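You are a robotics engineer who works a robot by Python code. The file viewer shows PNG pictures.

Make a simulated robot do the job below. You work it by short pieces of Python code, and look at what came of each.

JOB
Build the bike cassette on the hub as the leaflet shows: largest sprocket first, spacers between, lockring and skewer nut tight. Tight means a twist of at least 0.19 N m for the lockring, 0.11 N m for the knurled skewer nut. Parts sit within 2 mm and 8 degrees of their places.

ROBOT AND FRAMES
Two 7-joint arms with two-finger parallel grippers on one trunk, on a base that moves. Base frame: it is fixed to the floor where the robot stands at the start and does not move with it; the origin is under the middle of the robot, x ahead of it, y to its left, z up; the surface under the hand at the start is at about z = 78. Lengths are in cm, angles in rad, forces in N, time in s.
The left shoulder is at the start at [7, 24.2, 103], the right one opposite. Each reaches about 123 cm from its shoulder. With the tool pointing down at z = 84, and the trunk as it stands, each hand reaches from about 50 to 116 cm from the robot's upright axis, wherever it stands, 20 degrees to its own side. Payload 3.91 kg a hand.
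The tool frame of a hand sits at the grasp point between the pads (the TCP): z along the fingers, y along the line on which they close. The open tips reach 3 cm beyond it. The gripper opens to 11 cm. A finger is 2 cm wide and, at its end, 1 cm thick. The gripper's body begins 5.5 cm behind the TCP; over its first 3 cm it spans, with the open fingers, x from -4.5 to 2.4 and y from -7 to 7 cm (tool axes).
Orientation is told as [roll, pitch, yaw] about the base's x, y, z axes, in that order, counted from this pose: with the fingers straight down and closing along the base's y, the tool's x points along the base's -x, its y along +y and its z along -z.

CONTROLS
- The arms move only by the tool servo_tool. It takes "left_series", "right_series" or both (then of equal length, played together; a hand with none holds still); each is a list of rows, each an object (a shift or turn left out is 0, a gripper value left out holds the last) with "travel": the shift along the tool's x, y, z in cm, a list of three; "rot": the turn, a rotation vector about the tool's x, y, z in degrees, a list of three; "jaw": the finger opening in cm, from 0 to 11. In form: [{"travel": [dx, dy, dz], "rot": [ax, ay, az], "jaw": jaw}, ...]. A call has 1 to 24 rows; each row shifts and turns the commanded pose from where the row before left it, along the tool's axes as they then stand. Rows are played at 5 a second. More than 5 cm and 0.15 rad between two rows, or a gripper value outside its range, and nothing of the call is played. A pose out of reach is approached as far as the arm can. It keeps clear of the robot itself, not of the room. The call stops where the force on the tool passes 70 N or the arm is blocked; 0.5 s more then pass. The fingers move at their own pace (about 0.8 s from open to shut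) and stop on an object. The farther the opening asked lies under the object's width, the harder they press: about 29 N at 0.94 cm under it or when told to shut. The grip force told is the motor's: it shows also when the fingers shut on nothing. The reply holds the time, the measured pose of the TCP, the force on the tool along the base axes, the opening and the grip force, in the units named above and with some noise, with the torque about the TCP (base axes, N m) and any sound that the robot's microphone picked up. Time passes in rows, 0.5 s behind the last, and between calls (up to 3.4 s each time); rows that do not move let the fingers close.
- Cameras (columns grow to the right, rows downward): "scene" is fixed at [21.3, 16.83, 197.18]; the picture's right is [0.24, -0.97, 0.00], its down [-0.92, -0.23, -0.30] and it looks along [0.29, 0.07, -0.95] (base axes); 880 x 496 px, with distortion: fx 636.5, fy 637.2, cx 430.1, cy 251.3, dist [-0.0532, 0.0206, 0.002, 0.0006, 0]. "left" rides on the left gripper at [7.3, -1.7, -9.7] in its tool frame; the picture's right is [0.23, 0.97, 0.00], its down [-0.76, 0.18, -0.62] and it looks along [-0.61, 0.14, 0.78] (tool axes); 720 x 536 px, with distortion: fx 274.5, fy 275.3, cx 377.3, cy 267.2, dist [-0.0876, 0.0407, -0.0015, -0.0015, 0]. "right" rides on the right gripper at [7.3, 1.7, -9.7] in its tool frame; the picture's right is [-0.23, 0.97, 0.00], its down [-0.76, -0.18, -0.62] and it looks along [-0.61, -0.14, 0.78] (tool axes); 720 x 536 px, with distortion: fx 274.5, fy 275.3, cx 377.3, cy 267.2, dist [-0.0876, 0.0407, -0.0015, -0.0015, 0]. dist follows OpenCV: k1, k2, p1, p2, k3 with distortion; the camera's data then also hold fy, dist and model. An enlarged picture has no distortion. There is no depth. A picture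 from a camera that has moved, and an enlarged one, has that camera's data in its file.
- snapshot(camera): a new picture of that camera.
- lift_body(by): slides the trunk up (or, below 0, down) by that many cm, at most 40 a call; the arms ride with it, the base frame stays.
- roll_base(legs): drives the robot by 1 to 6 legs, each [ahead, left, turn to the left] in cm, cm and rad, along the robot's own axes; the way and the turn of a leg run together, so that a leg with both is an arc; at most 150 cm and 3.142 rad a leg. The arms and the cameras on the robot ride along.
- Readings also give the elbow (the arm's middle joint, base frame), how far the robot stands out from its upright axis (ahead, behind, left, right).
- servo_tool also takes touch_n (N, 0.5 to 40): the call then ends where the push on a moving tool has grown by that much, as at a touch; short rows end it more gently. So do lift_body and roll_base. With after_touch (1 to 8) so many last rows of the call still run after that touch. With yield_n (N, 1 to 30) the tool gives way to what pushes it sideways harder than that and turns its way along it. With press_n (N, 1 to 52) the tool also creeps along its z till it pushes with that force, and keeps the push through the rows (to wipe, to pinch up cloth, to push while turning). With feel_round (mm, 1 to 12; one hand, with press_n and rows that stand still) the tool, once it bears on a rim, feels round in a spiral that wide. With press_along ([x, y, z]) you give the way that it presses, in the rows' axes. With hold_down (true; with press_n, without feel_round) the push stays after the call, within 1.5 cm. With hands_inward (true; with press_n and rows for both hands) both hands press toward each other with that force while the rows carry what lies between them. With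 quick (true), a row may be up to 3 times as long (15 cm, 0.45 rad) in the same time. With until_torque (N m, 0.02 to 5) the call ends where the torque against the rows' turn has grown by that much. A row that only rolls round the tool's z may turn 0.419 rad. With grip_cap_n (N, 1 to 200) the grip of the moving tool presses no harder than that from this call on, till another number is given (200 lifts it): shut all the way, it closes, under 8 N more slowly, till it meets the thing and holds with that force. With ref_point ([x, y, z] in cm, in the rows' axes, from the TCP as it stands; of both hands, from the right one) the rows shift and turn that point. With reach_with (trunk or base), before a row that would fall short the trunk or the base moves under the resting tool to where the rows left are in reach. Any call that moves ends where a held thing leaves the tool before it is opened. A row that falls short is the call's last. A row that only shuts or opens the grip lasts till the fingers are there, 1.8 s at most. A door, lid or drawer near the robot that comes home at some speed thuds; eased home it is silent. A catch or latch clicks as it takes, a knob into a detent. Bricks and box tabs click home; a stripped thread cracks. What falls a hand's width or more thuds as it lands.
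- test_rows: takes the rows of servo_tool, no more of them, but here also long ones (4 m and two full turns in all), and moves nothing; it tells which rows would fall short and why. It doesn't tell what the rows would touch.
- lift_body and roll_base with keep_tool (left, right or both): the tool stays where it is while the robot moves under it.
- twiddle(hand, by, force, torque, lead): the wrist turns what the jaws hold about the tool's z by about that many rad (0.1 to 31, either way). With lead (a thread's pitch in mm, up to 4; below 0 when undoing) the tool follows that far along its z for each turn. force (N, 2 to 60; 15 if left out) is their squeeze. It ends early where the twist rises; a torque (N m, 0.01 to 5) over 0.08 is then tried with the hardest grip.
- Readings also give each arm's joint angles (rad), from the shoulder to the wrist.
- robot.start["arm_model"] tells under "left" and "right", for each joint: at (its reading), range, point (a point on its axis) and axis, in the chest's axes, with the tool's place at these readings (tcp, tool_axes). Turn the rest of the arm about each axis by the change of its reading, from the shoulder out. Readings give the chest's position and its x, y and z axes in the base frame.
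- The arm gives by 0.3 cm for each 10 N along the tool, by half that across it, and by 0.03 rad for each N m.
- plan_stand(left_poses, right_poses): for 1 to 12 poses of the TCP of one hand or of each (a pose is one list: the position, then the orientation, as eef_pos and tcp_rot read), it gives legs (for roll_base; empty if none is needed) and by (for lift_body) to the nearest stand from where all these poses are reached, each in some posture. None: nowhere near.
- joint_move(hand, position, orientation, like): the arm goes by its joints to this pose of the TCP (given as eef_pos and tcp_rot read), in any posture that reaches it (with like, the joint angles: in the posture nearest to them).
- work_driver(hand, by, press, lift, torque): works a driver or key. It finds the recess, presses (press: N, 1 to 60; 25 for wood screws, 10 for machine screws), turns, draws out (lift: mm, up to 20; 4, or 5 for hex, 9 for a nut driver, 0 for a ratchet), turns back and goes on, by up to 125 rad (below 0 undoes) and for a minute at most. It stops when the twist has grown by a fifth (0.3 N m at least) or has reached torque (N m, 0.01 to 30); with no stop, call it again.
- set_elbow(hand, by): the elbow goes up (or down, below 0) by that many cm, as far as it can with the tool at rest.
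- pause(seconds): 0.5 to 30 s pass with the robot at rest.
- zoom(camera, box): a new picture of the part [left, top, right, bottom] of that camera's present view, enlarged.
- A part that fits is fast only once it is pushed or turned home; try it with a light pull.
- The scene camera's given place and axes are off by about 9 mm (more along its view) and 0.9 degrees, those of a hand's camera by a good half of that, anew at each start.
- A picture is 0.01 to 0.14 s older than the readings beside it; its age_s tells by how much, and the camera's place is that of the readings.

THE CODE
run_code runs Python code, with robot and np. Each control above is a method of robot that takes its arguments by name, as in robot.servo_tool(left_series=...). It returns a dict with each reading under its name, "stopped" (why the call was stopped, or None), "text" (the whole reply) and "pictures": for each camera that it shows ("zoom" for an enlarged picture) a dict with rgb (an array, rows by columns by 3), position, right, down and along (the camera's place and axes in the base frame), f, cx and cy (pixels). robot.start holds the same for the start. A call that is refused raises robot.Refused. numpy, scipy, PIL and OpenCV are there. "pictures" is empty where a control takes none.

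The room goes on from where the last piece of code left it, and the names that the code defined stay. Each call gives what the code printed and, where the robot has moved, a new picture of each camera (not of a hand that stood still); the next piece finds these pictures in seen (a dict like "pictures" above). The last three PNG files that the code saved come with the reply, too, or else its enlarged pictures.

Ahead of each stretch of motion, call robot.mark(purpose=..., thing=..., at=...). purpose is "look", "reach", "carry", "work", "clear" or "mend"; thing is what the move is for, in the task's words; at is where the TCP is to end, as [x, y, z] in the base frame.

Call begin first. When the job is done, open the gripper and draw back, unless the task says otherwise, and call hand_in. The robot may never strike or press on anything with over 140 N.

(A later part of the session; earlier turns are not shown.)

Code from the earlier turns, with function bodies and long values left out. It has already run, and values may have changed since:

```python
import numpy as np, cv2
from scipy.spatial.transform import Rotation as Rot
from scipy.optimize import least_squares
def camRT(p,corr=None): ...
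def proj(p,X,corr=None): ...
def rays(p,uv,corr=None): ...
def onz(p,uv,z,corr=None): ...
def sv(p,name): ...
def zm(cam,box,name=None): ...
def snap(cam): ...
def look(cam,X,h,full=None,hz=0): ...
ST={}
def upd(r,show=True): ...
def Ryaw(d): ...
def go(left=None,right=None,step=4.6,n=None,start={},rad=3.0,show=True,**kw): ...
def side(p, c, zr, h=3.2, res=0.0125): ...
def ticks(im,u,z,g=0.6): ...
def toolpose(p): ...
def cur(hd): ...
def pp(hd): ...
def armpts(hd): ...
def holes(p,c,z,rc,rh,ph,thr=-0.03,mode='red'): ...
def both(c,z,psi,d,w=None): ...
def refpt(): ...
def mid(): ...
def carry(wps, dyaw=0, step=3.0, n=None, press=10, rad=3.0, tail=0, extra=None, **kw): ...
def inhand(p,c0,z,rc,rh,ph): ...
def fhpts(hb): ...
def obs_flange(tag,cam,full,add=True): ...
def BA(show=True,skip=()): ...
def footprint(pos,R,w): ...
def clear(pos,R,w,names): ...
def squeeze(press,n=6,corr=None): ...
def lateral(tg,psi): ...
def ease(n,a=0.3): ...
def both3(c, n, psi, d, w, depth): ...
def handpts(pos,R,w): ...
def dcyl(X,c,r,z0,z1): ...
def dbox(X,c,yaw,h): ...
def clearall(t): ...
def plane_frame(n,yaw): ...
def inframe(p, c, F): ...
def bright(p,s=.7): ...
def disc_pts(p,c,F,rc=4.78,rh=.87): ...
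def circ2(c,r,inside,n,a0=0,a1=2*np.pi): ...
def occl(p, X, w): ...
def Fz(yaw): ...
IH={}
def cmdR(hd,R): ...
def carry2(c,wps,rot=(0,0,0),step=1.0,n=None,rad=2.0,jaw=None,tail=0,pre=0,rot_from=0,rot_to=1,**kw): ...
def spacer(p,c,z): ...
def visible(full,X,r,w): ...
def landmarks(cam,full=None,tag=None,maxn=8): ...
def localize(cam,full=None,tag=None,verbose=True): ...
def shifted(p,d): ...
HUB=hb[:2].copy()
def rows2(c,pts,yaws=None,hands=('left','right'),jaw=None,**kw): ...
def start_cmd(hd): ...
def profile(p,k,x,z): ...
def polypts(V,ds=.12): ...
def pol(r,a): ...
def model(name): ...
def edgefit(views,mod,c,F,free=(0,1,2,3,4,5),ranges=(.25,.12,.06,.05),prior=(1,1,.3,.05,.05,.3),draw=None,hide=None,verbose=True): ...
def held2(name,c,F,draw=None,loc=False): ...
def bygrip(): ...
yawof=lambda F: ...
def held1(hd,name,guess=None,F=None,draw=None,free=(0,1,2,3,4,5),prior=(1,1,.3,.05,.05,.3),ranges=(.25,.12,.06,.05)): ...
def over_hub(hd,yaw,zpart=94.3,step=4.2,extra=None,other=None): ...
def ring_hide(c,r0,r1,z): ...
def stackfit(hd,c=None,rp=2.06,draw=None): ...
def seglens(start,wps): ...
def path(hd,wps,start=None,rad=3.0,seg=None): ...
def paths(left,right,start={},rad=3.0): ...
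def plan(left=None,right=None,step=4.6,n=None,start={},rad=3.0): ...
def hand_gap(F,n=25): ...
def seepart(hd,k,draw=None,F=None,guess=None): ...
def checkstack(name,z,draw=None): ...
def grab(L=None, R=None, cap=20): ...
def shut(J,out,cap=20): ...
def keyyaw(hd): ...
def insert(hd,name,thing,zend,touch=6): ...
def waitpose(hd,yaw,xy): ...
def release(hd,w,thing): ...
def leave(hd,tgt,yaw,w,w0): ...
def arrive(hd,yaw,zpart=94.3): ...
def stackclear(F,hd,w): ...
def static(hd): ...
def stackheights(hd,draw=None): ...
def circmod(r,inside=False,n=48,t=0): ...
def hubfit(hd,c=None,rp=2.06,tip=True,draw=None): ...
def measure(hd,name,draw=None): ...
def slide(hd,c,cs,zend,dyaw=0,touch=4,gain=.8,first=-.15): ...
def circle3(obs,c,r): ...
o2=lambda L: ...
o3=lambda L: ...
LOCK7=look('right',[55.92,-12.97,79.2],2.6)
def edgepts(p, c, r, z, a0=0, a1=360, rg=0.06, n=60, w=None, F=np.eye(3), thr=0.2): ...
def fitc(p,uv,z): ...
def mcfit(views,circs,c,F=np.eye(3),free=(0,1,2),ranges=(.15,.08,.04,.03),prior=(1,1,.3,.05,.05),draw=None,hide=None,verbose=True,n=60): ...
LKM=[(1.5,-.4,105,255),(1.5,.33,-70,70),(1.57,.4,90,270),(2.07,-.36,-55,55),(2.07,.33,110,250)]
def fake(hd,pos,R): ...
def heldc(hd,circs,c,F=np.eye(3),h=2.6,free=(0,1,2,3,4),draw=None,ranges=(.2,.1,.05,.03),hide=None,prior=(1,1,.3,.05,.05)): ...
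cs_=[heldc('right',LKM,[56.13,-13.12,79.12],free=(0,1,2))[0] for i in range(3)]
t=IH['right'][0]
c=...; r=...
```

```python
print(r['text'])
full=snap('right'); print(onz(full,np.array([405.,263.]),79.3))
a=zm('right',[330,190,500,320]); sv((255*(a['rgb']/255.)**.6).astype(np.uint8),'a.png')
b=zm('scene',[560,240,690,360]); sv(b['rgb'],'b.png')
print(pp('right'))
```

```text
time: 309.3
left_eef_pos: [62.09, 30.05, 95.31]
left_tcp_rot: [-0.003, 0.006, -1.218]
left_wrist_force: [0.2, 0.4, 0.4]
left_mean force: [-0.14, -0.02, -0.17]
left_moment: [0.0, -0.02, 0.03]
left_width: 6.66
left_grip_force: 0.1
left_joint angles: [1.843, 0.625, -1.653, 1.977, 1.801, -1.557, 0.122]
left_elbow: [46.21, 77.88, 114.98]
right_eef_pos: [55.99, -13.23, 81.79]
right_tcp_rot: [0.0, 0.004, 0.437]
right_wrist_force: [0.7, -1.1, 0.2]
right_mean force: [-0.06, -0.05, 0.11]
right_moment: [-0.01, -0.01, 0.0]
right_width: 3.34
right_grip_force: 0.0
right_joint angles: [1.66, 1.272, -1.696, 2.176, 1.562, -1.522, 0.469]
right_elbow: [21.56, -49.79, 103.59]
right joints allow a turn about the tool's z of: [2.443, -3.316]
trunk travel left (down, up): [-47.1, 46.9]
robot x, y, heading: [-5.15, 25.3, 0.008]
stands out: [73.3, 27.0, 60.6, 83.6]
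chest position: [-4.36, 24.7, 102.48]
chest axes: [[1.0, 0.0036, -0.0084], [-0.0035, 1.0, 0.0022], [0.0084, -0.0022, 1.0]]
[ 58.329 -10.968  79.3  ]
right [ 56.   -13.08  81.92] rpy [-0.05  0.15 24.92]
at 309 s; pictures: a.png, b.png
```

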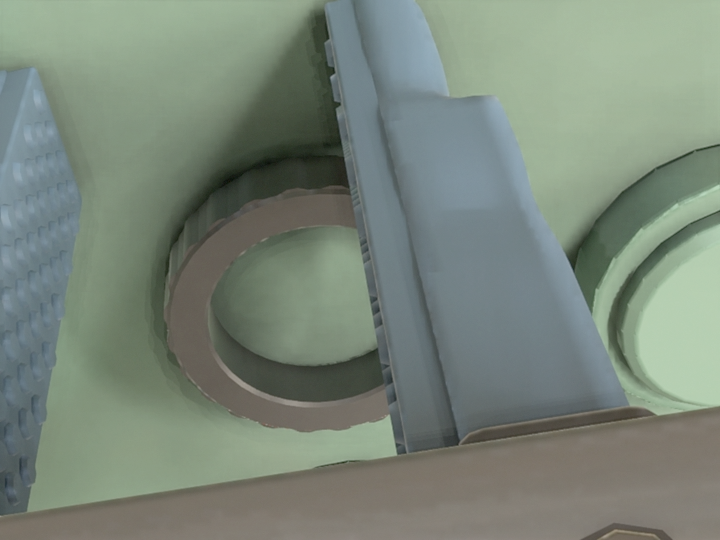

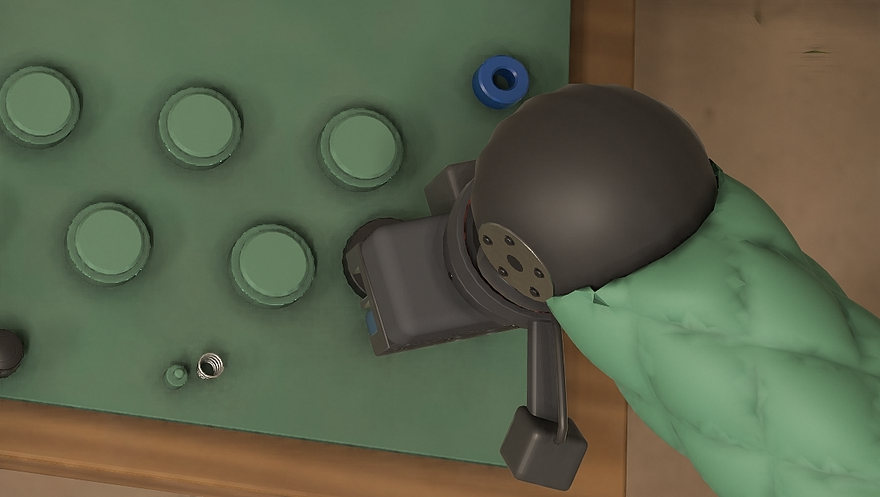

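```python
c,F=heldc('right',LKM,[58.3,-11.0,79.12],free=(0,1,2),draw='a.png',ranges=(.3,.15,.08,.04,.03))
LP=c.copy()
def pegclear(c,yaw,w,pegs,zt=78.9):
    P=handpts(np.r_[c[:2],zt+3],Ryaw(yaw),w); P=P[P[:,2]<80.3]
    return [round(float(np.hypot(*(P[:,:2]-q[:2]).T).min()-q[2]),2) for q in pegs]
PG=[(56.87,-5.65,2.0),(63.42,-8.8,2.0),(68.29,-14.76,1.25)]
for yaw in(45,55,64,75): print(yaw,pegclear(c,yaw,6.4,PG))
sh=c-[56.13,-13.12,79.13]; print(sh)
```

```text
fit [ 58.438 -10.892  79.077] tilt [0. 0.] (0.88, 42) ['-0.003(17)', '-0.034(1)', '0.005(8)', '-0.003(11)', '0.012(5)']
   in tool [-3.14   0.955  2.835] tilt [ 0.2 -0. ]
45 [-0.32, 2.17, 5.04]
55 [0.39, 1.59, 4.92]
64 [1.02, 1.07, 5.0]
75 [1.67, 0.31, 4.97]
[ 2.308  2.228 -0.053]
at 309 s; pictures: a.png
```

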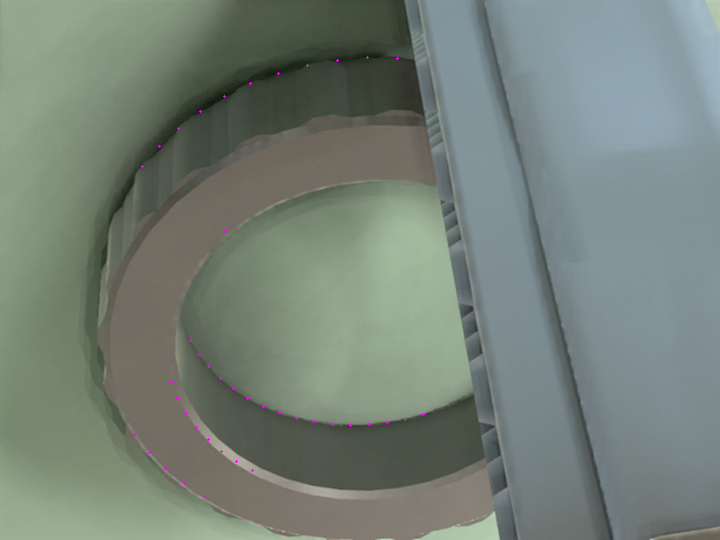

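```python
robot.mark(purpose='mend',thing='lockring',at=[58.4,-10.9,83.9])
pos,R=cur('right')
r=go(right=[(pos+[0,0,2.2],R,3.34),([LP[0],LP[1],83.9],Ryaw(64),6.4)],n=9,rad=1.0)
c,F=heldc('right',LKM,LP,free=(0,1,2),draw='a.png')
```

```text
rows 9
t 311.6 stopped=None
 left pos [62.1  30.06 95.35] rpy [ -0.2   0.3 -69.8] F [ 0.6 -0.3  0.7] M [0.02 0.01 0.01] w 6.66 g 0.1
 right pos [ 58.66 -11.01  83.77] rpy [ 0.2  0.1 64.2] F [0.4 0.7 1.2] M [ 0.03  0.06 -0.01] w 6.44 g 0.0
fit [ 58.401 -10.924  78.933] tilt [0. 0.] (0.91, 109) ['-0.008(25)', '-0.006(23)', '-0.002(30)', '0.014(12)', '0.016(19)']
   in tool [-0.009  0.171  4.877] tilt [0.  0.3]
at 312 s; pictures: scene, right, a.png
```

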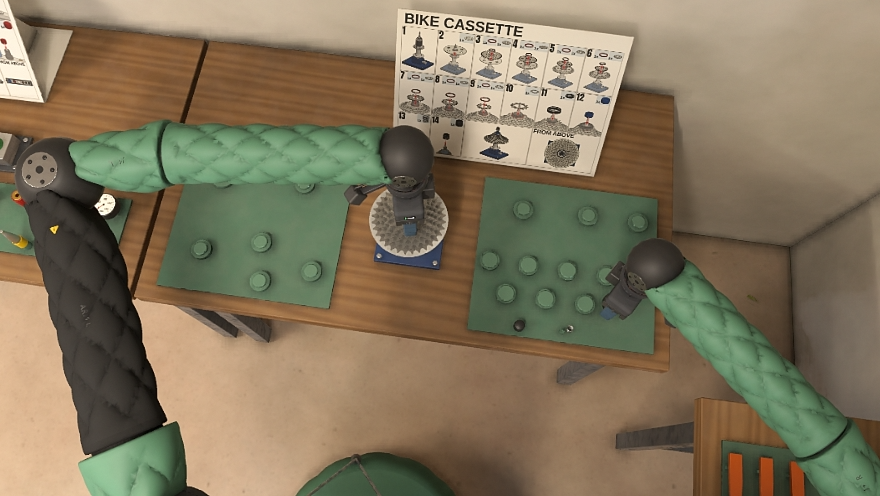

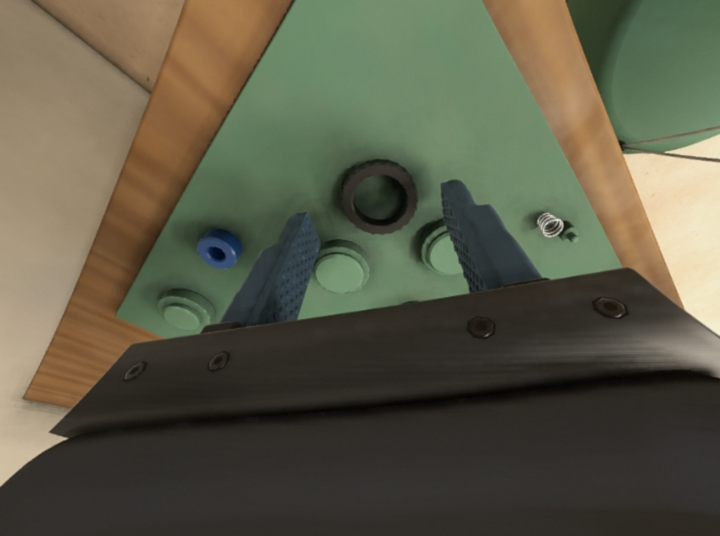

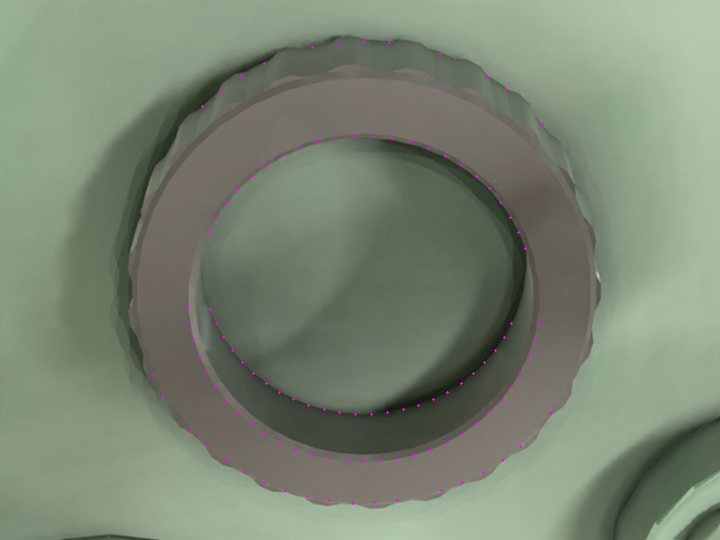

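```python
full=snap('right'); SPR8=look('right',[51.49,-3.6,79.4],1.6,full); CAP8=look('right',[68.29,-14.76,79.4],1.8,full)
robot.mark(purpose='reach',thing='lockring',at=[58.4,-10.9,81.9])
r=upd(robot.servo_tool(right_series=[{'travel':[0,.07,.55]},{'travel':[0,.07,.55]},{'travel':[0,0,.5]},{'travel':[0,0,.35]}],touch_n=4))
c,F=heldc('right',LKM,c,free=(0,1,2),draw='a.png'); t=IH['right'][0]
if abs(t[0])<.2 and abs(t[1])<.22 and abs(t[2]-2.88)<.14 and mcfit.q[0]>.8 and mcfit.q[1]>80:
    r=upd(robot.servo_tool(right_series=[{'jaw':3.3},{'travel':[0,0,0]}],grip_cap_n=25))
    c,F=heldc('right',LKM,c,draw='right.png')
else: print('NOT CLOSED')
```

```text
t 312.8 stopped=None
 left pos [62.11 30.04 95.34] rpy [ -0.2   0.3 -69.8] F [ 0.5 -0.3  0.3] M [ 0.03 -0.01 -0.01] w 6.66 g 0.1
 right pos [ 58.37 -10.96  81.85] rpy [ 0.2  0.1 64.1] F [ 0.3  0.6 -0.3] M [-0.01  0.04  0.  ] w 6.44 g 0.1
fit [ 58.516 -10.916  79.015] tilt [0. 0.] (0.88, 112) ['-0.009(25)', '-0.004(23)', '-0.000(30)', '0.018(13)', '0.013(21)']
   in tool [-0.052 -0.069  2.886] tilt [-0.1  0.2]
t 314.4 stopped=None
 left pos [62.11 30.05 95.33] rpy [ -0.2   0.3 -69.8] F [0.7 0.5 0.7] M [-0.04  0.03  0.04] w 6.66 g 0.0
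 right pos [ 58.39 -10.96  81.89] rpy [ 0.1 -0.3 64.1] F [0.4 0.8 0. ] M [-0.03  0.   -0.01] w 3.92 g 17.1
fit [ 58.586 -10.784  79.06 ] tilt [0.8 0.3] (0.92, 107) ['-0.003(25)', '-0.002(23)', '-0.004(30)', '0.010(11)', '0.017(18)']
   in tool [-0.058 -0.003  2.87 ] tilt [-1.  -0.5]
at 314 s; pictures: scene, right, a.png, right.png
```

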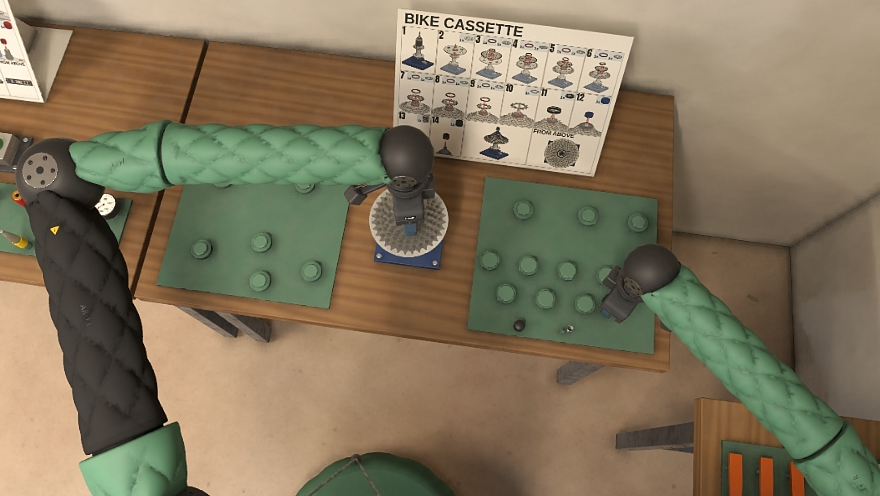

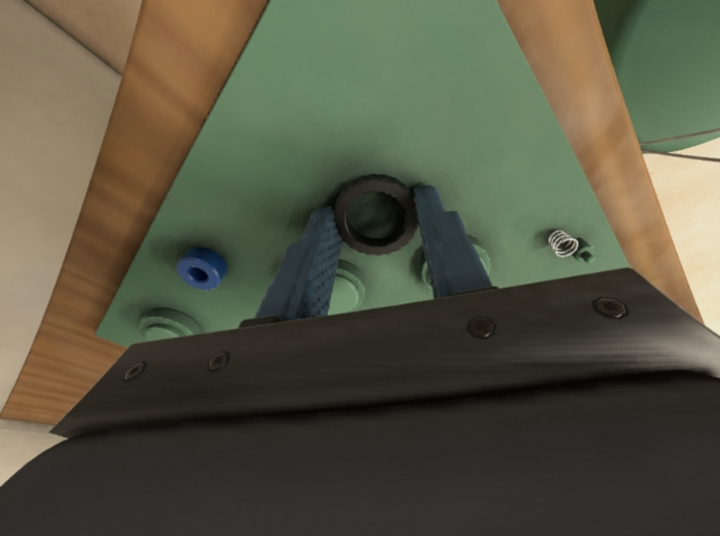

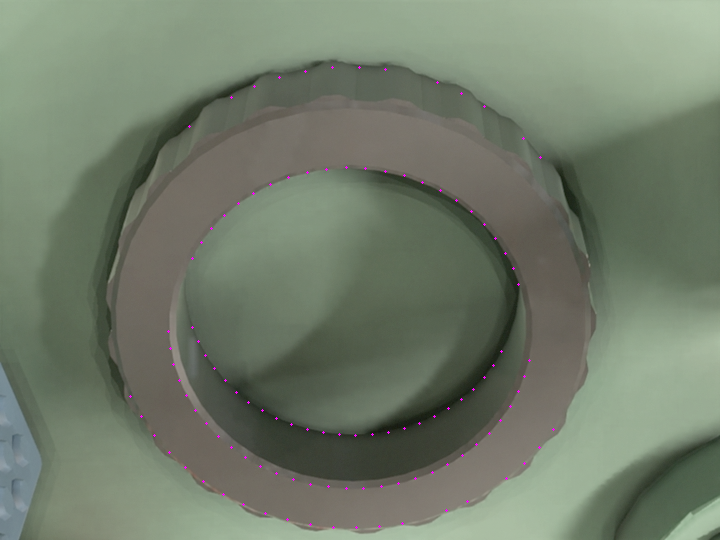

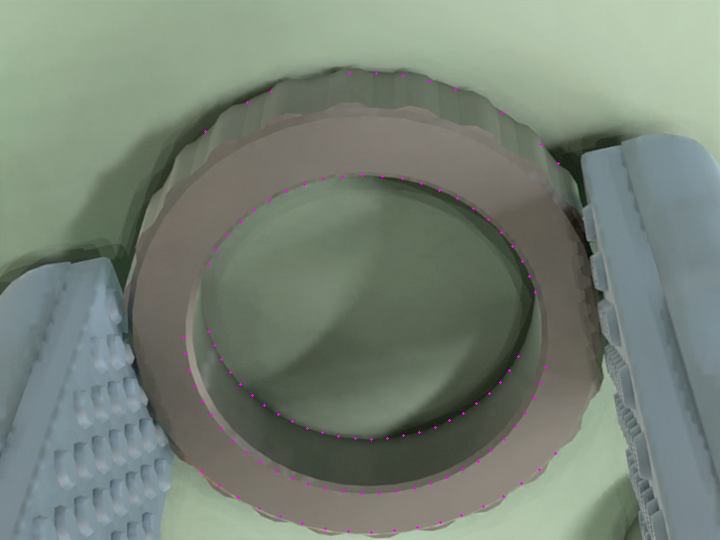

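```python
pl,Rl=cur('left')
Lw=[([pl[0],pl[1],101.8],Rl),([54,54.5,101.6],Ryaw(-14))]
Rw=over_hub('right',64,zpart=94.6,extra=2.1)
F_=paths(Lw,Rw); g=hand_gap(F_); print(g, stackclear(F_,'left',6.6), stackclear(F_,'right',4))
ser=plan(Lw,Rw); tx=robot.test_rows(**ser)['text']; print(len(ser['left_series']),tx)
if g.min()>6 and 'every row' in tx:
    robot.mark(purpose='carry',thing='lockring',at=[62.0,30.0,97.5])
    r=go(Lw,Rw)
    pos,R=cur('right'); c,F=heldc('right',LKM,pos+R@IH['right'][0],R@IH['right'][1],draw='right.png',ranges=(.08,.05,.03))
    d=hubfit('right',c,2.1); print('rel',c-d-np.r_[HUB,0],(c-hubfit.tip-np.r_[HUB,0]))
    q=look('left',[HUB[0],HUB[1],95],3.2,hz=2); sv(q['rgb'],'left.png')
```

```text
[27.3 27.2 26.1 24.7 23.1 21.7 20.5 19.6 18.6 17.7 16.8 15.9 15.1 14.2 13.4 12.6 11.8 11.1 10.3  9.5  8.7  7.9  7.7  8.3  9.6] 2.6 4.8
16 every row is in reach
rows 16
t 318.8 stopped=None
 left pos [ 54.22  54.51 101.55] rpy [  0.1  -0.2 -14.1] F [-0.5 -0.4 -0.7] M [ 0.01  0.01 -0.01] w 6.66 g 0.1
 right pos [61.87 29.83 97.  ] rpy [-0.3  0.5 64. ] F [ 0.3 -0.5  0.6] M [0.01 0.02 0.02] w 3.92 g 17.2
fit [61.868 29.894 94.233] tilt [0.8 0. ] (0.83, 105) ['-0.007(25)', '0.001(20)', '-0.002(28)', '-0.002(16)', '0.005(16)']
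   in tool [-0.042 -0.007  2.862] tilt [-0.2 -0.9]
  stack offset [0.06  0.034 0.051] spread [0.018 0.005 0.014] 3
  tip offset [0.035 0.017 0.051] (1.0, 48)
rel [-0.212 -0.13  94.183] [-0.187 -0.113 94.183]
at 319 s; pictures: scene, right, left, right.png, left.png
```

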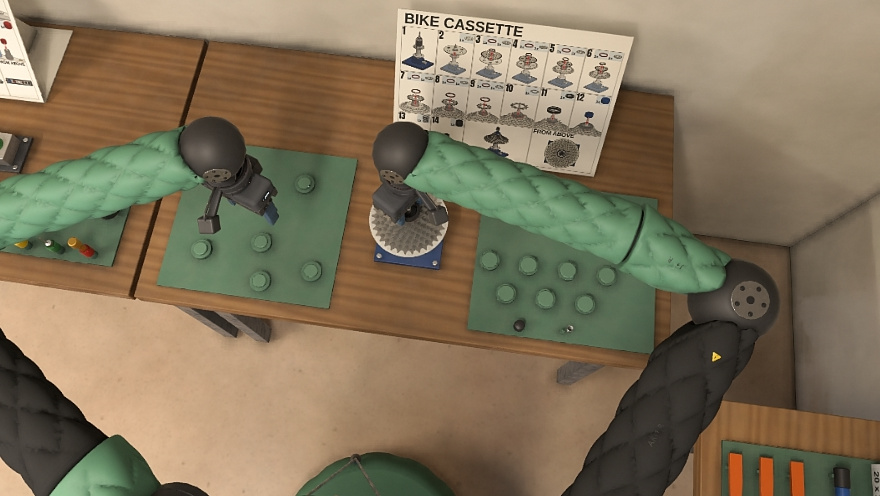

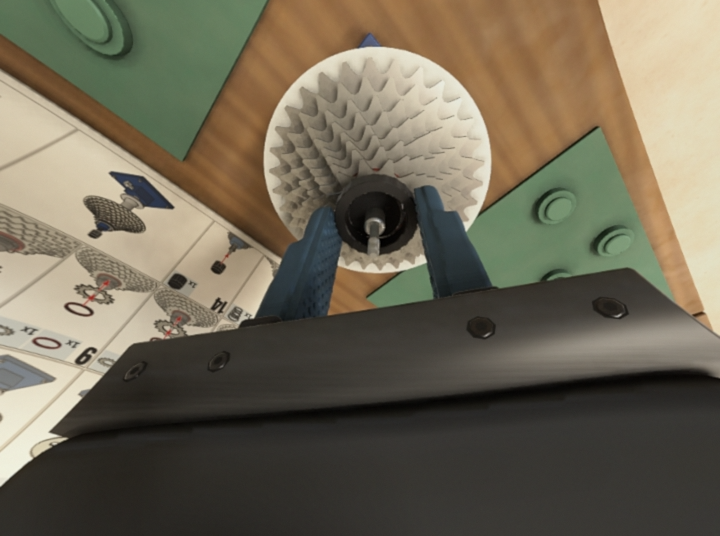

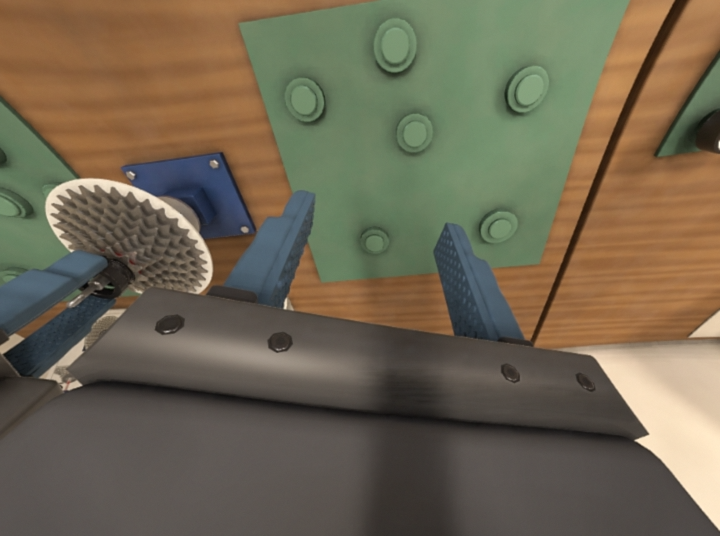

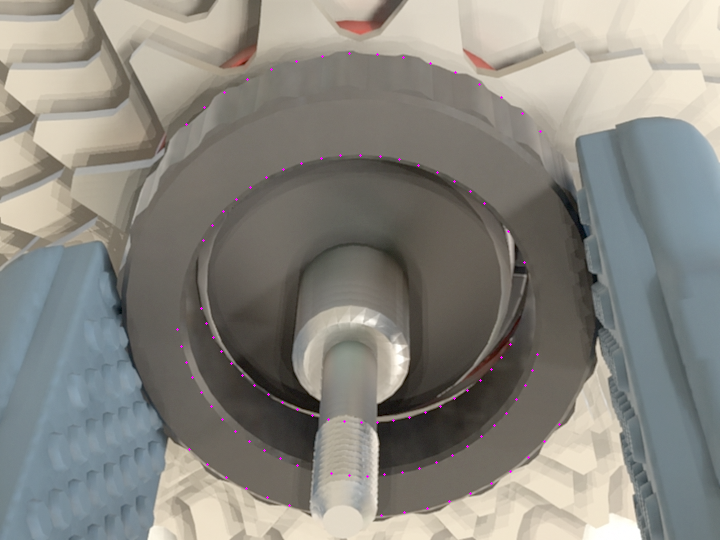

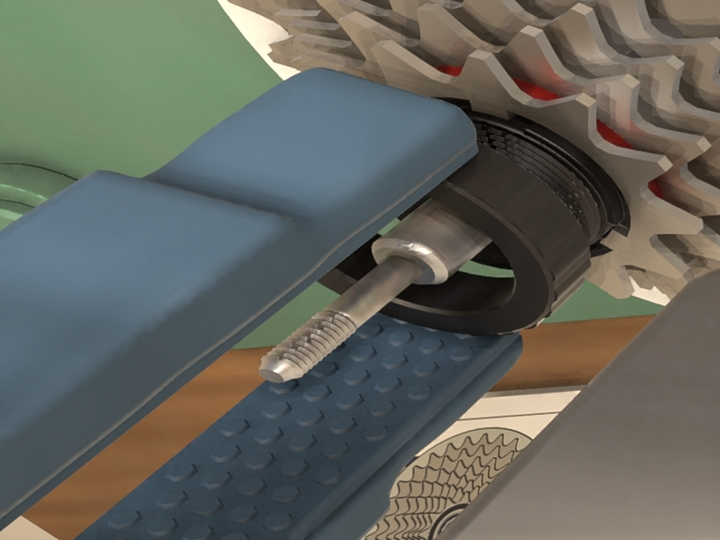

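```python
def relhub(circs,h=2.6,rp=2.1,draw='right.png',free=(0,1,2,3,4),hide=None):
    pos,R=cur('right'); c,F=heldc('right',circs,pos+R@IH['right'][0],R@IH['right'][1],h=h,draw=draw,ranges=(.08,.05,.03),free=free,hide=hide)
    d=hubfit('right',c,rp); d[:2]=(d[:2]+hubfit.tip[:2])/2; rel=c-d-np.r_[HUB,0]; print('REL',rel.round(3),'tilt',np.degrees(F[:2,2]).round(1)); return c,F,rel
def sideview(zr=(91.8,99),h=3.2,name='left.png'):
    q=look('left',[HUB[0],HUB[1],np.mean(zr)],h,hz=(zr[1]-zr[0])/2); im,u,z=side(q,HUB,zr,h,res=.0125*h/3.2); sv(ticks(im,u,z),name); return q
c,F,rel=relhub(LKM)
robot.mark(purpose='carry',thing='lockring',at=[62.0,30.0,96.7])
r=rows2(c,[c-np.r_[.5*rel[:2],.03],c-np.r_[.9*rel[:2],.1]],hands=('right',),touch_n=4)
c,F,rel=relhub(LKM); q=sideview((91.8,97.6))
```

```text
fit [61.865 29.89  94.243] tilt [ 1.4 -0.1] (0.88, 102) ['-0.009(22)', '-0.001(20)', '-0.004(28)', '0.003(16)', '0.009(16)']
   in tool [-0.038 -0.006  2.852] tilt [-0.3 -1.5]
  stack offset [0.06  0.034 0.05 ] spread [0.019 0.005 0.015] 3
  tip offset [0.036 0.016 0.05 ] (1.0, 48)
REL [-0.203 -0.125 94.193] tilt [ 1.4 -0.1]
t 319.6 stopped=None
 left pos [ 54.23  54.54 101.53] rpy [  0.1  -0.2 -14.1] F [ 0.  -0.2 -0.4] M [-0.01  0.    0.  ] w 6.66 g 0.1
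 right pos [61.89 30.07 96.94] rpy [-0.3  0.5 64. ] F [-0.6  0.2 -0.7] M [ 0.01  0.   -0.01] w 3.92 g 16.7
['right [62.1  29.97 96.94] rpy [-0.23  0.34 63.95]']
fit [62.129 29.976 94.089] tilt [0.8 0.2] (0.88, 102) ['-0.001(24)', '-0.000(19)', '-0.002(27)', '0.001(15)', '0.002(17)']
   in tool [-0.04  -0.011  2.855] tilt [-0.2 -0.8]
  stack offset [ 0.217  0.001 -0.056] spread [0.018 0.007 0.011] 3
  tip offset [ 0.184 -0.006 -0.056] (1.0, 45)
REL [-0.091 -0.011 94.144] tilt [0.8 0.2]
at 320 s; pictures: scene, right.png, left.png
```

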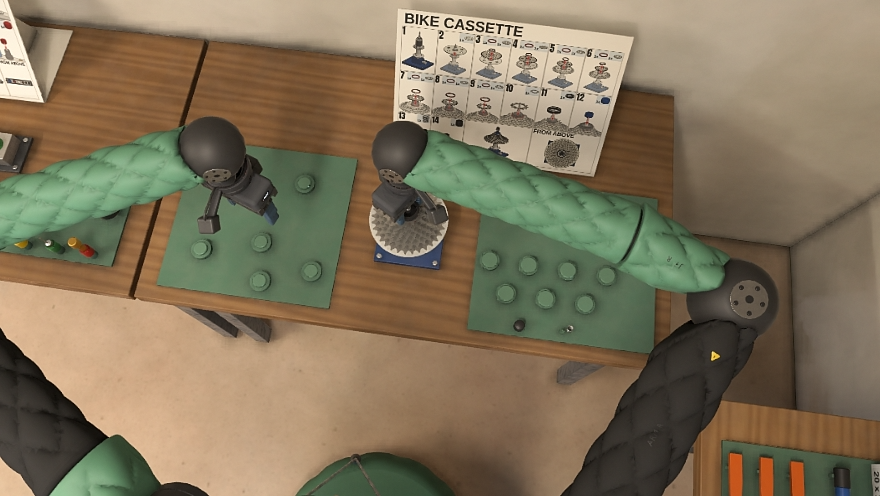

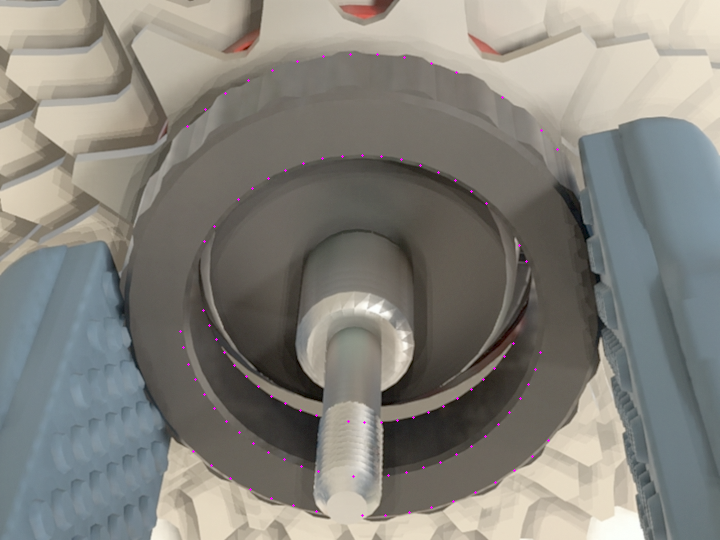

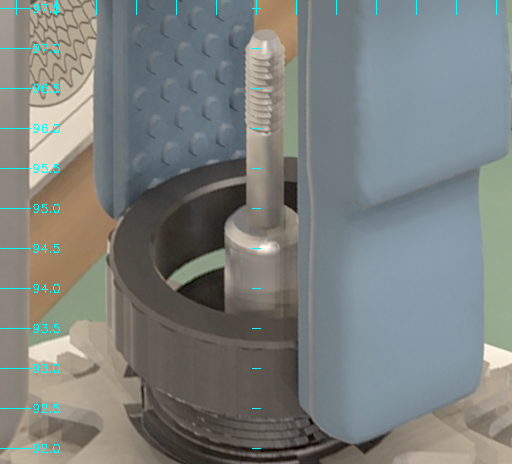

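```python
zs=[.06,.16,.28,.4,.52,.64,.76,.88]
r=rows2(c,[c-np.r_[.85*rel[:2],z] for z in zs],hands=('right',),touch_n=3); print([k for k in r if 'stopped in' in k])
c,F,rel=relhub(LKM); q=sideview((91.8,97.6))
```

```text
t 321.2 stopped=stopped in row 5 (right hand): the force on the tool changed by as much as was asked; the commanded pose now lies on the row's line, as far along as the tool got
 left pos [ 54.22  54.54 101.54] rpy [  0.1  -0.2 -14.1] F [ 0.8 -0.5  0.3] M [0.   0.   0.02] w 6.66 g 0.0
 right pos [62.   29.87 96.55] rpy [-0.2  0.5 64. ] F [-0.6  0.2  0. ] M [ 0.02 -0.01 -0.02] w 3.92 g 17.0
['right [62.2  30.04 96.64] rpy [-0.15  0.18 63.97]']
['stopped in row 5 (right hand)']
fit [62.224 30.065 93.73 ] tilt [-0.1 -0.6] (0.9, 108) ['-0.003(24)', '-0.001(22)', '-0.002(29)', '0.001(16)', '0.004(17)']
   in tool [-0.046 -0.006  2.912] tilt [ 0.7 -0.3]
  stack offset [ 0.205  0.066 -0.057] spread [0.017 0.004 0.012] 3
  tip offset [ 0.171  0.041 -0.057] (1.0, 48)
REL [ 0.016  0.022 93.787] tilt [-0.1 -0.6]
at 321 s; pictures: scene, right, right.png, left.png
```

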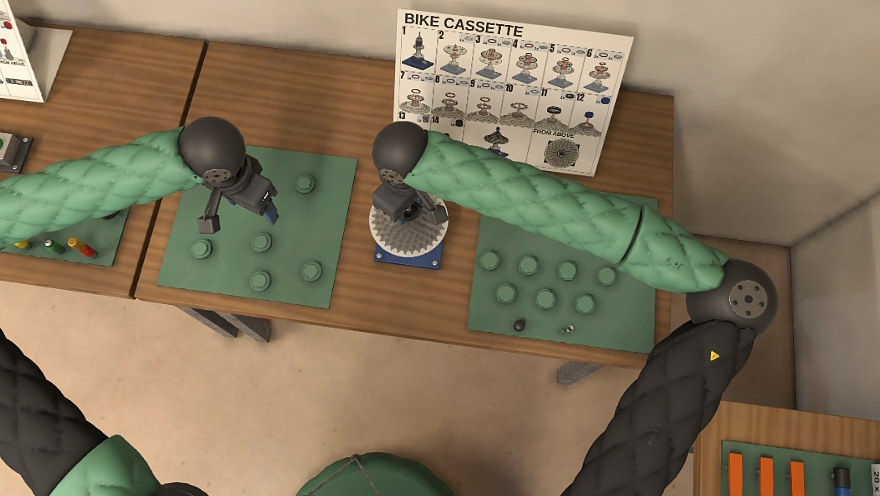

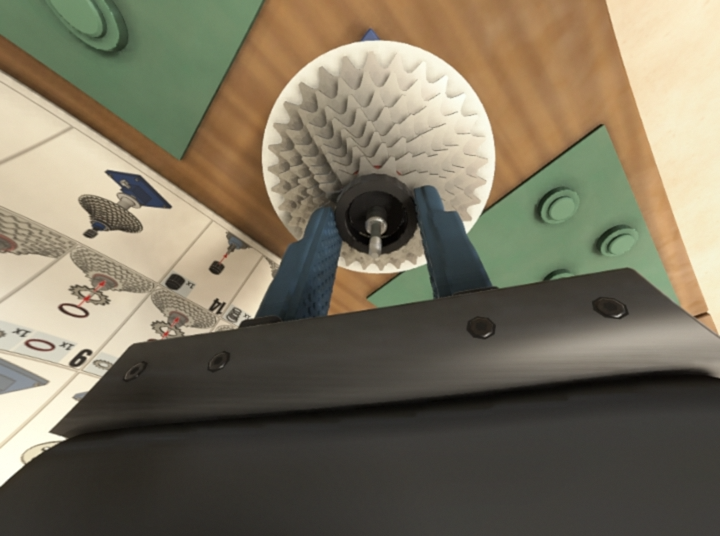

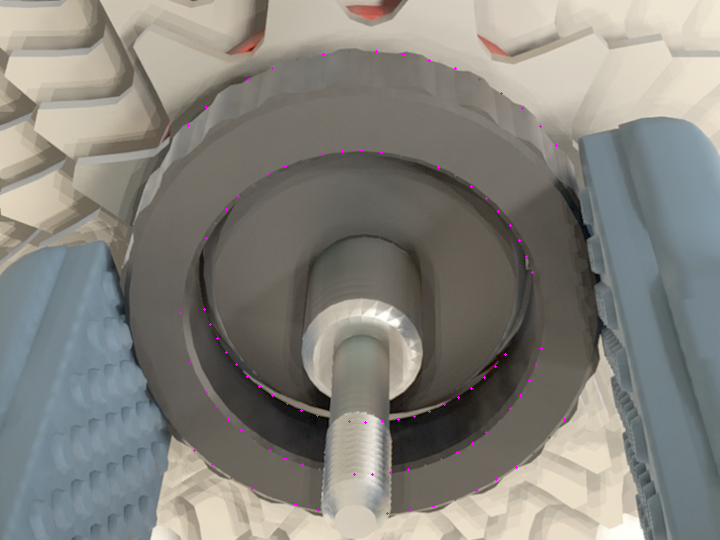

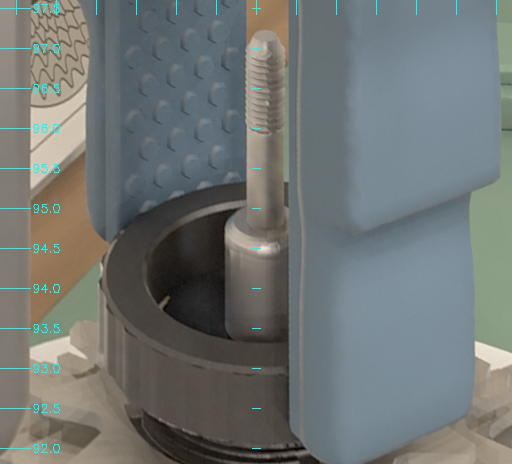

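```python
print(ST["right joints allow a turn about the tool's z of"],ST['right_joint angles'])
robot.mark(purpose='work',thing='lockring',at=[62.0,30.0,96.5])
r=upd(robot.servo_tool(right_series=[{'rot':[0,0,a]} for a in(8,16,20,20,20,20,20,12)],press_n=5,until_torque=.15)); print(r['text'])
c,F,rel=relhub(LKM); q=sideview((91.8,97.6))
```

```text
[3.316, -3.316] [1.792, 0.447, -1.564, 1.883, 1.784, -1.611, 0.328]
t 323.6 stopped=None
 left pos [ 54.22  54.54 101.54] rpy [  0.1  -0.2 -14.1] F [-0.8 -0.2 -0.2] M [ 0.03  0.03 -0.01] w 6.66 g 0.1
 right pos [62.04 30.02 96.58] rpy [ -0.2  -0.2 -71.7] F [-0.9  0.7  4.1] M [ 0.03 -0.01  0.  ] w 3.92 g 17.3
time: 323.6
left_eef_pos: [54.22, 54.54, 101.54]
left_tcp_rot: [0.001, -0.004, -0.246]
left_wrist_force: [-0.8, -0.2, -0.2]
left_moment: [0.03, 0.03, -0.01]
left_width: 6.66
left_grip_force: 0.1
left_joint angles: [2.007, 1.11, -1.676, 2.182, 1.883, -1.689, 0.829]
left_elbow: [26.37, 96.12, 113.66]
right_eef_pos: [62.04, 30.02, 96.58]
right_tcp_rot: [-0.003, -0.004, -1.252]
right_wrist_force: [-0.9, 0.7, 4.1]
right_moment: [0.03, -0.01, 0.0]
right_width: 3.92
right_grip_force: 17.3
right_joint angles: [1.883, 0.443, -1.672, 1.883, 1.843, -1.52, 2.676]
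right_elbow: [49.97, -18.82, 117.81]
right joints allow a turn about the tool's z of: [0.349, -5.585]
trunk travel left (down, up): [-47.1, 46.9]
robot x, y, heading: [-5.15, 25.3, 0.008]
stands out: [73.2, 27.0, 79.7, 51.4]
chest position: [-4.22, 25.16, 102.61]
chest axes: [[1.0, 0.0036, -0.0086], [-0.0036, 1.0, -0.0026], [0.0086, 0.0026, 1.0]]
fit [62.01  29.938 93.806] tilt [0.1 0.3] (0.91, 106) ['-0.003(24)', '-0.003(23)', '-0.000(28)', '0.003(16)', '0.008(15)']
   in tool [-0.043 -0.004  2.878] tilt [-0.2 -0. ]
  stack offset [-0.009 -0.033  0.063] spread [0.019 0.015 0.014] 3
  tip offset [-0.01  -0.007  0.063] (1.0, 48)
REL [-0.001 -0.032 93.742] tilt [0.1 0.3]
at 324 s; pictures: scene, right, right.png, left.png
```

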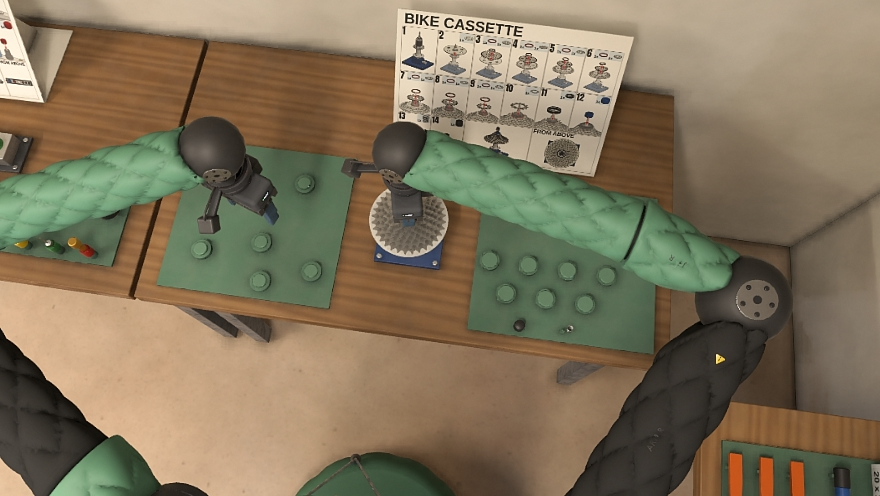

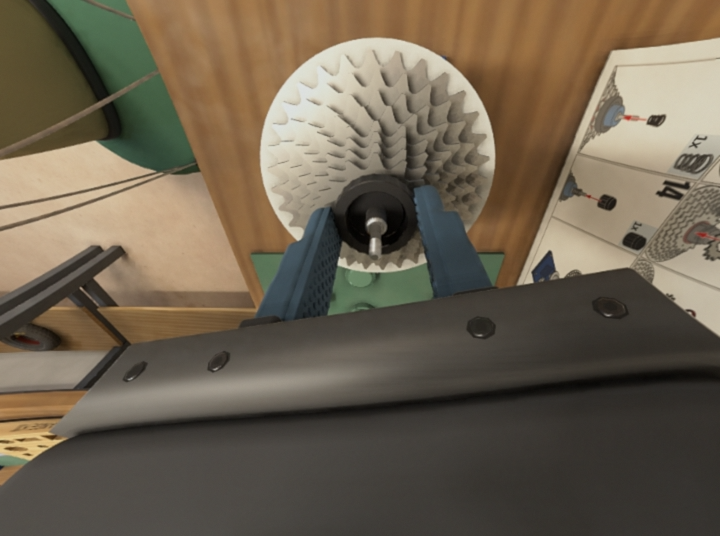

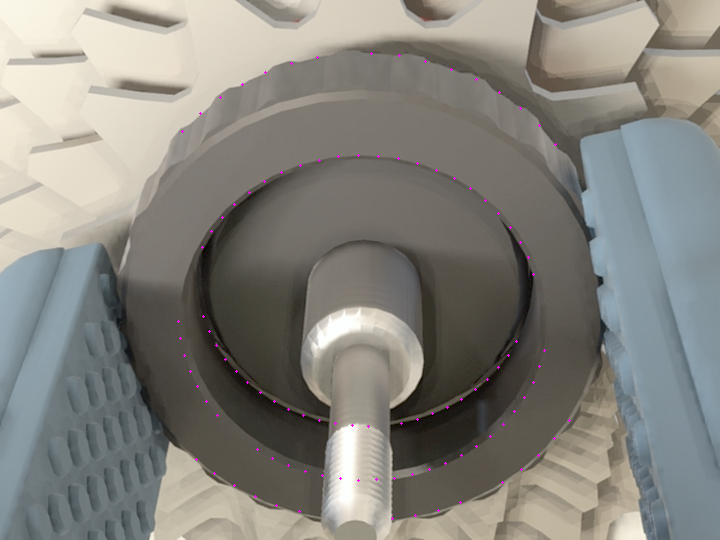

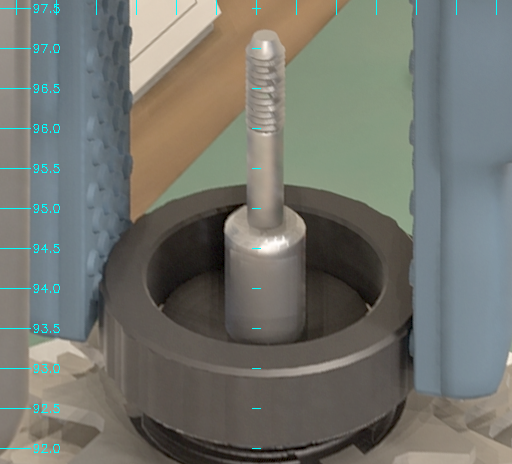

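```python
def lgauge(z,draw=None):
    # height of the lockring in the resting left camera, against the skewer's tip
    full=snap('left'); q=look('left',[HUB[0],HUB[1],94.5],2.6,full,hz=1.2); X=np.r_[HUB,97.2]; t=look('left',X,.7,full)
    ct,_=edgefit([(t,None)],circmod(.14),X+lgauge.d,np.eye(3),free=(0,1),ranges=(.08,.04,.025),verbose=False); d=ct-X; lgauge.d=d; qq=edgefit.q
    c,F=mcfit([(q,None)],[(1.5,.33,-50,50),(2.0,.4,-40,40),(1.57,.4,130,230),(2.0,.4,140,220)],np.r_[HUB,z]+d,free=(2,),ranges=(.12,.06,.03),draw=draw,n=120,verbose=False)
    print('left gauge z %.3f'%c[2],d.round(2),qq,mcfit.q); return c[2]
lgauge.d=np.array([-.09,-.06,0]); z0=lgauge(93.74,'a.png')
r=upd(robot.twiddle(hand='right',by=12.6,force=15,torque=.28,lead=1.05)); print(r['text'])
z1=lgauge(z0-.2,'left.png'); c,F,rel=relhub(LKM)
```

```text
left gauge z 93.796 [-0.13  0.01  0.  ] (1.0, 45) (0.76, 41)
t 379.8 stopped=None
 left pos [ 54.22  54.54 101.54] rpy [  0.1  -0.2 -14.1] F [-0.8  0.6  0.1] M [0.02 0.   0.05] w 6.66 g 0.1
 right pos [62.04 29.93 96.39] rpy [  0.2   1.  106.1] F [-0.1  1.3 -0.2] M [ 0.04  0.04 -0.02] w 6.04 g 0.0
time: 379.8
left_eef_pos: [54.22, 54.54, 101.54]
left_tcp_rot: [0.001, -0.004, -0.246]
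left_wrist_force: [-0.8, 0.6, 0.1]
left_mean force: [0.13, -0.05, -0.03]
left_moment: [0.02, 0.0, 0.05]
left_width: 6.66
left_grip_force: 0.1
left_joint angles: [2.009, 1.112, -1.676, 2.183, 1.883, -1.689, 0.831]
left_elbow: [26.37, 96.12, 113.66]
right_eef_pos: [62.04, 29.93, 96.39]
right_tcp_rot: [0.004, 0.018, 1.851]
right_wrist_force: [-0.1, 1.3, -0.2]
right_mean force: [-0.26, 0.02, -0.3]
right_moment: [0.04, 0.04, -0.02]
right_width: 6.04
right_grip_force: 0.0
right_joint angles: [1.454, 0.379, -1.175, 1.885, 1.564, -1.955, -0.368]
right_elbow: [53.19, -16.09, 98.01]
trunk travel left (down, up): [-47.1, 46.9]
robot x, y, heading: [-5.15, 25.3, 0.008]
stands out: [73.2, 27.0, 79.7, 49.4]
chest position: [-4.16, 25.17, 102.61]
chest axes: [[1.0, 0.0035, -0.0091], [-0.0035, 1.0, -0.0027], [0.0091, 0.0027, 1.0]]
fingers rolled: 12.601
strokes: 6
left gauge z 93.593 [-0.13  0.02  0.  ] (1.0, 46) (0.71, 42)
fit [62.198 30.114 93.559] tilt [ 0.2 -1. ] (0.85, 89) ['0.001(15)', '-0.014(19)', '-0.005(27)', '0.006(12)', '0.008(16)']
   in tool [-0.024 -0.072  2.898] tilt [1.8 0.3]
  stack offset [0.193 0.103 0.022] spread [0.019 0.005 0.014] 3
  tip offset [0.171 0.064 0.022] (1.0, 48)
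REL [-0.004  0.041 93.537] tilt [ 0.2 -1. ]
at 380 s; pictures: scene, right, a.png, left.png, right.png
```

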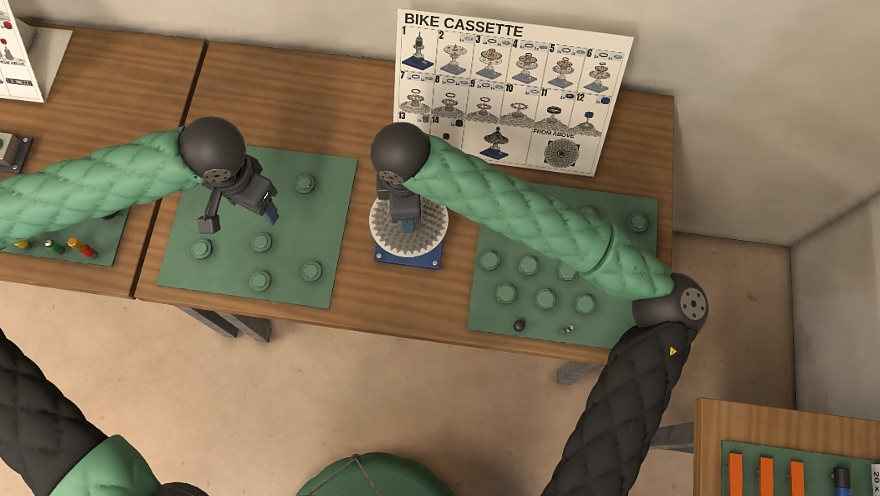

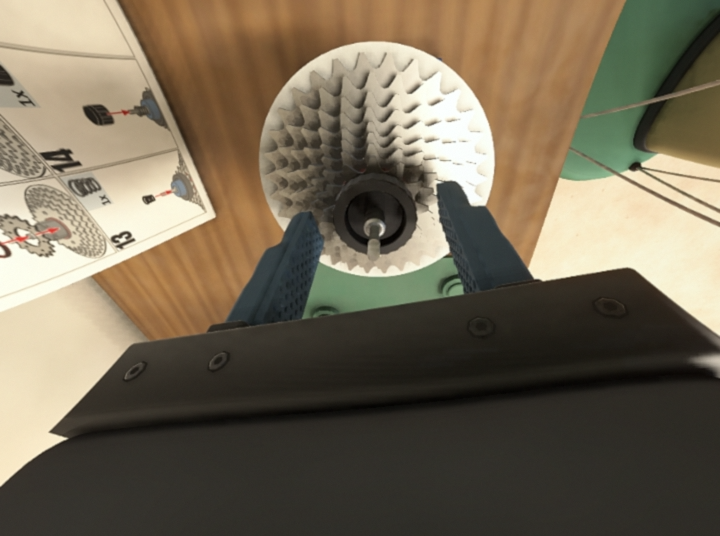

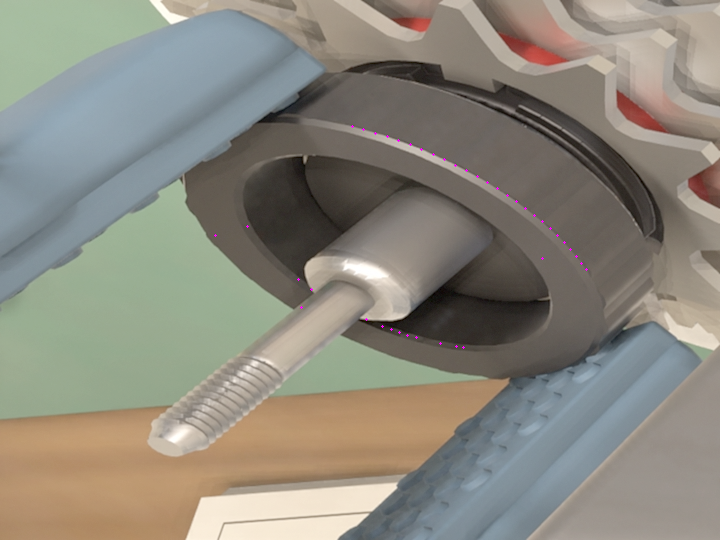

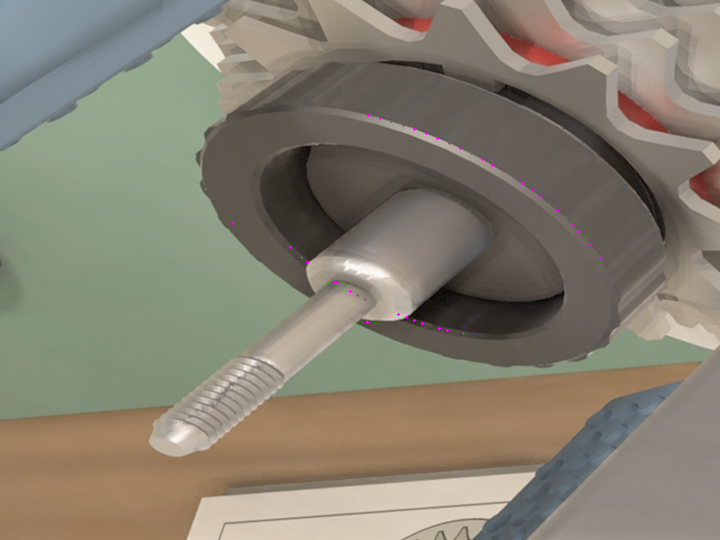

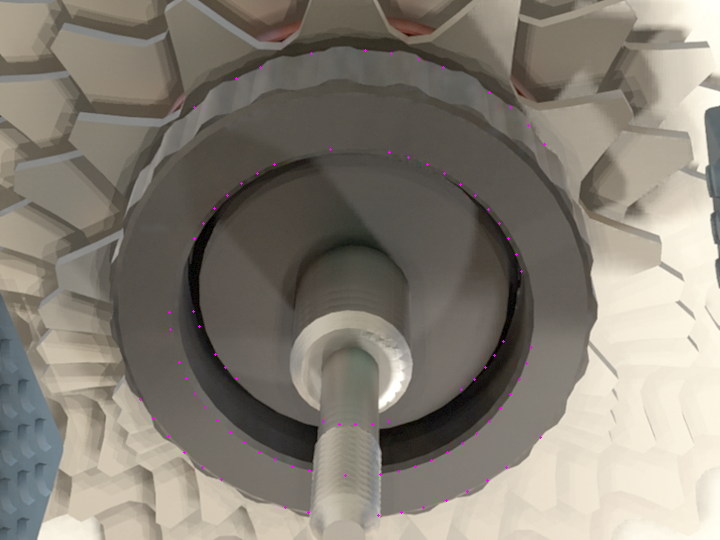

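```python
r=upd(robot.twiddle(hand='right',by=6.3,force=15,torque=.28,lead=1.0)); print([ (k,r[k]) for k in r if k not in('text','pictures') and not k.startswith('left')])
z1=lgauge(z1-.1,'left.png')
```

```text
t 407.2 stopped=None
 left pos [ 54.22  54.54 101.54] rpy [  0.1  -0.2 -14.1] F [0.5 0.  0.1] M [ 0.03 -0.01 -0.02] w 6.66 g 0.1
 right pos [61.96 30.01 96.37] rpy [  0.1   0.7 104.8] F [-0.1 -0.7 -0.4] M [0.02 0.   0.03] w 6.04 g 0.1
[('stopped', None), ('time', 407.2), ('right_eef_pos', [61.96, 30.01, 96.37]), ('right_tcp_rot', [0.001, 0.012, 1.829]), ('right_wrist_force', [-0.1, -0.7, -0.4]), ('right_mean force', [-0.23, -0.64, -0.48]), ('right_moment', [0.02, 0.0, 0.03]), ('right_width', 6.04), ('right_grip_force', 0.1), ('right_joint angles', [1.414, 0.363, -1.126, 1.887, 1.532, -1.993, -0.346]), ('right_elbow', [53.18, -15.48, 96.22]), ('trunk travel left (down, up)', [-47.1, 46.9]), ('robot x, y, heading', [-5.15, 25.3, 0.008]), ('stands out', [73.1, 27.0, 79.7, 48.7]), ('chest position', [-4.16, 25.18, 102.61]), ('chest axes', [[1.0, 0.0035, -0.0091], [-0.0035, 1.0, -0.0027], [0.0091, 0.0028, 1.0]]), ('fingers rolled', 6.301), ('strokes', 4)]
left gauge z 93.494 [-0.13  0.02  0.  ] (1.0, 46) (0.77, 48)
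at 407 s; pictures: scene, left.png
```

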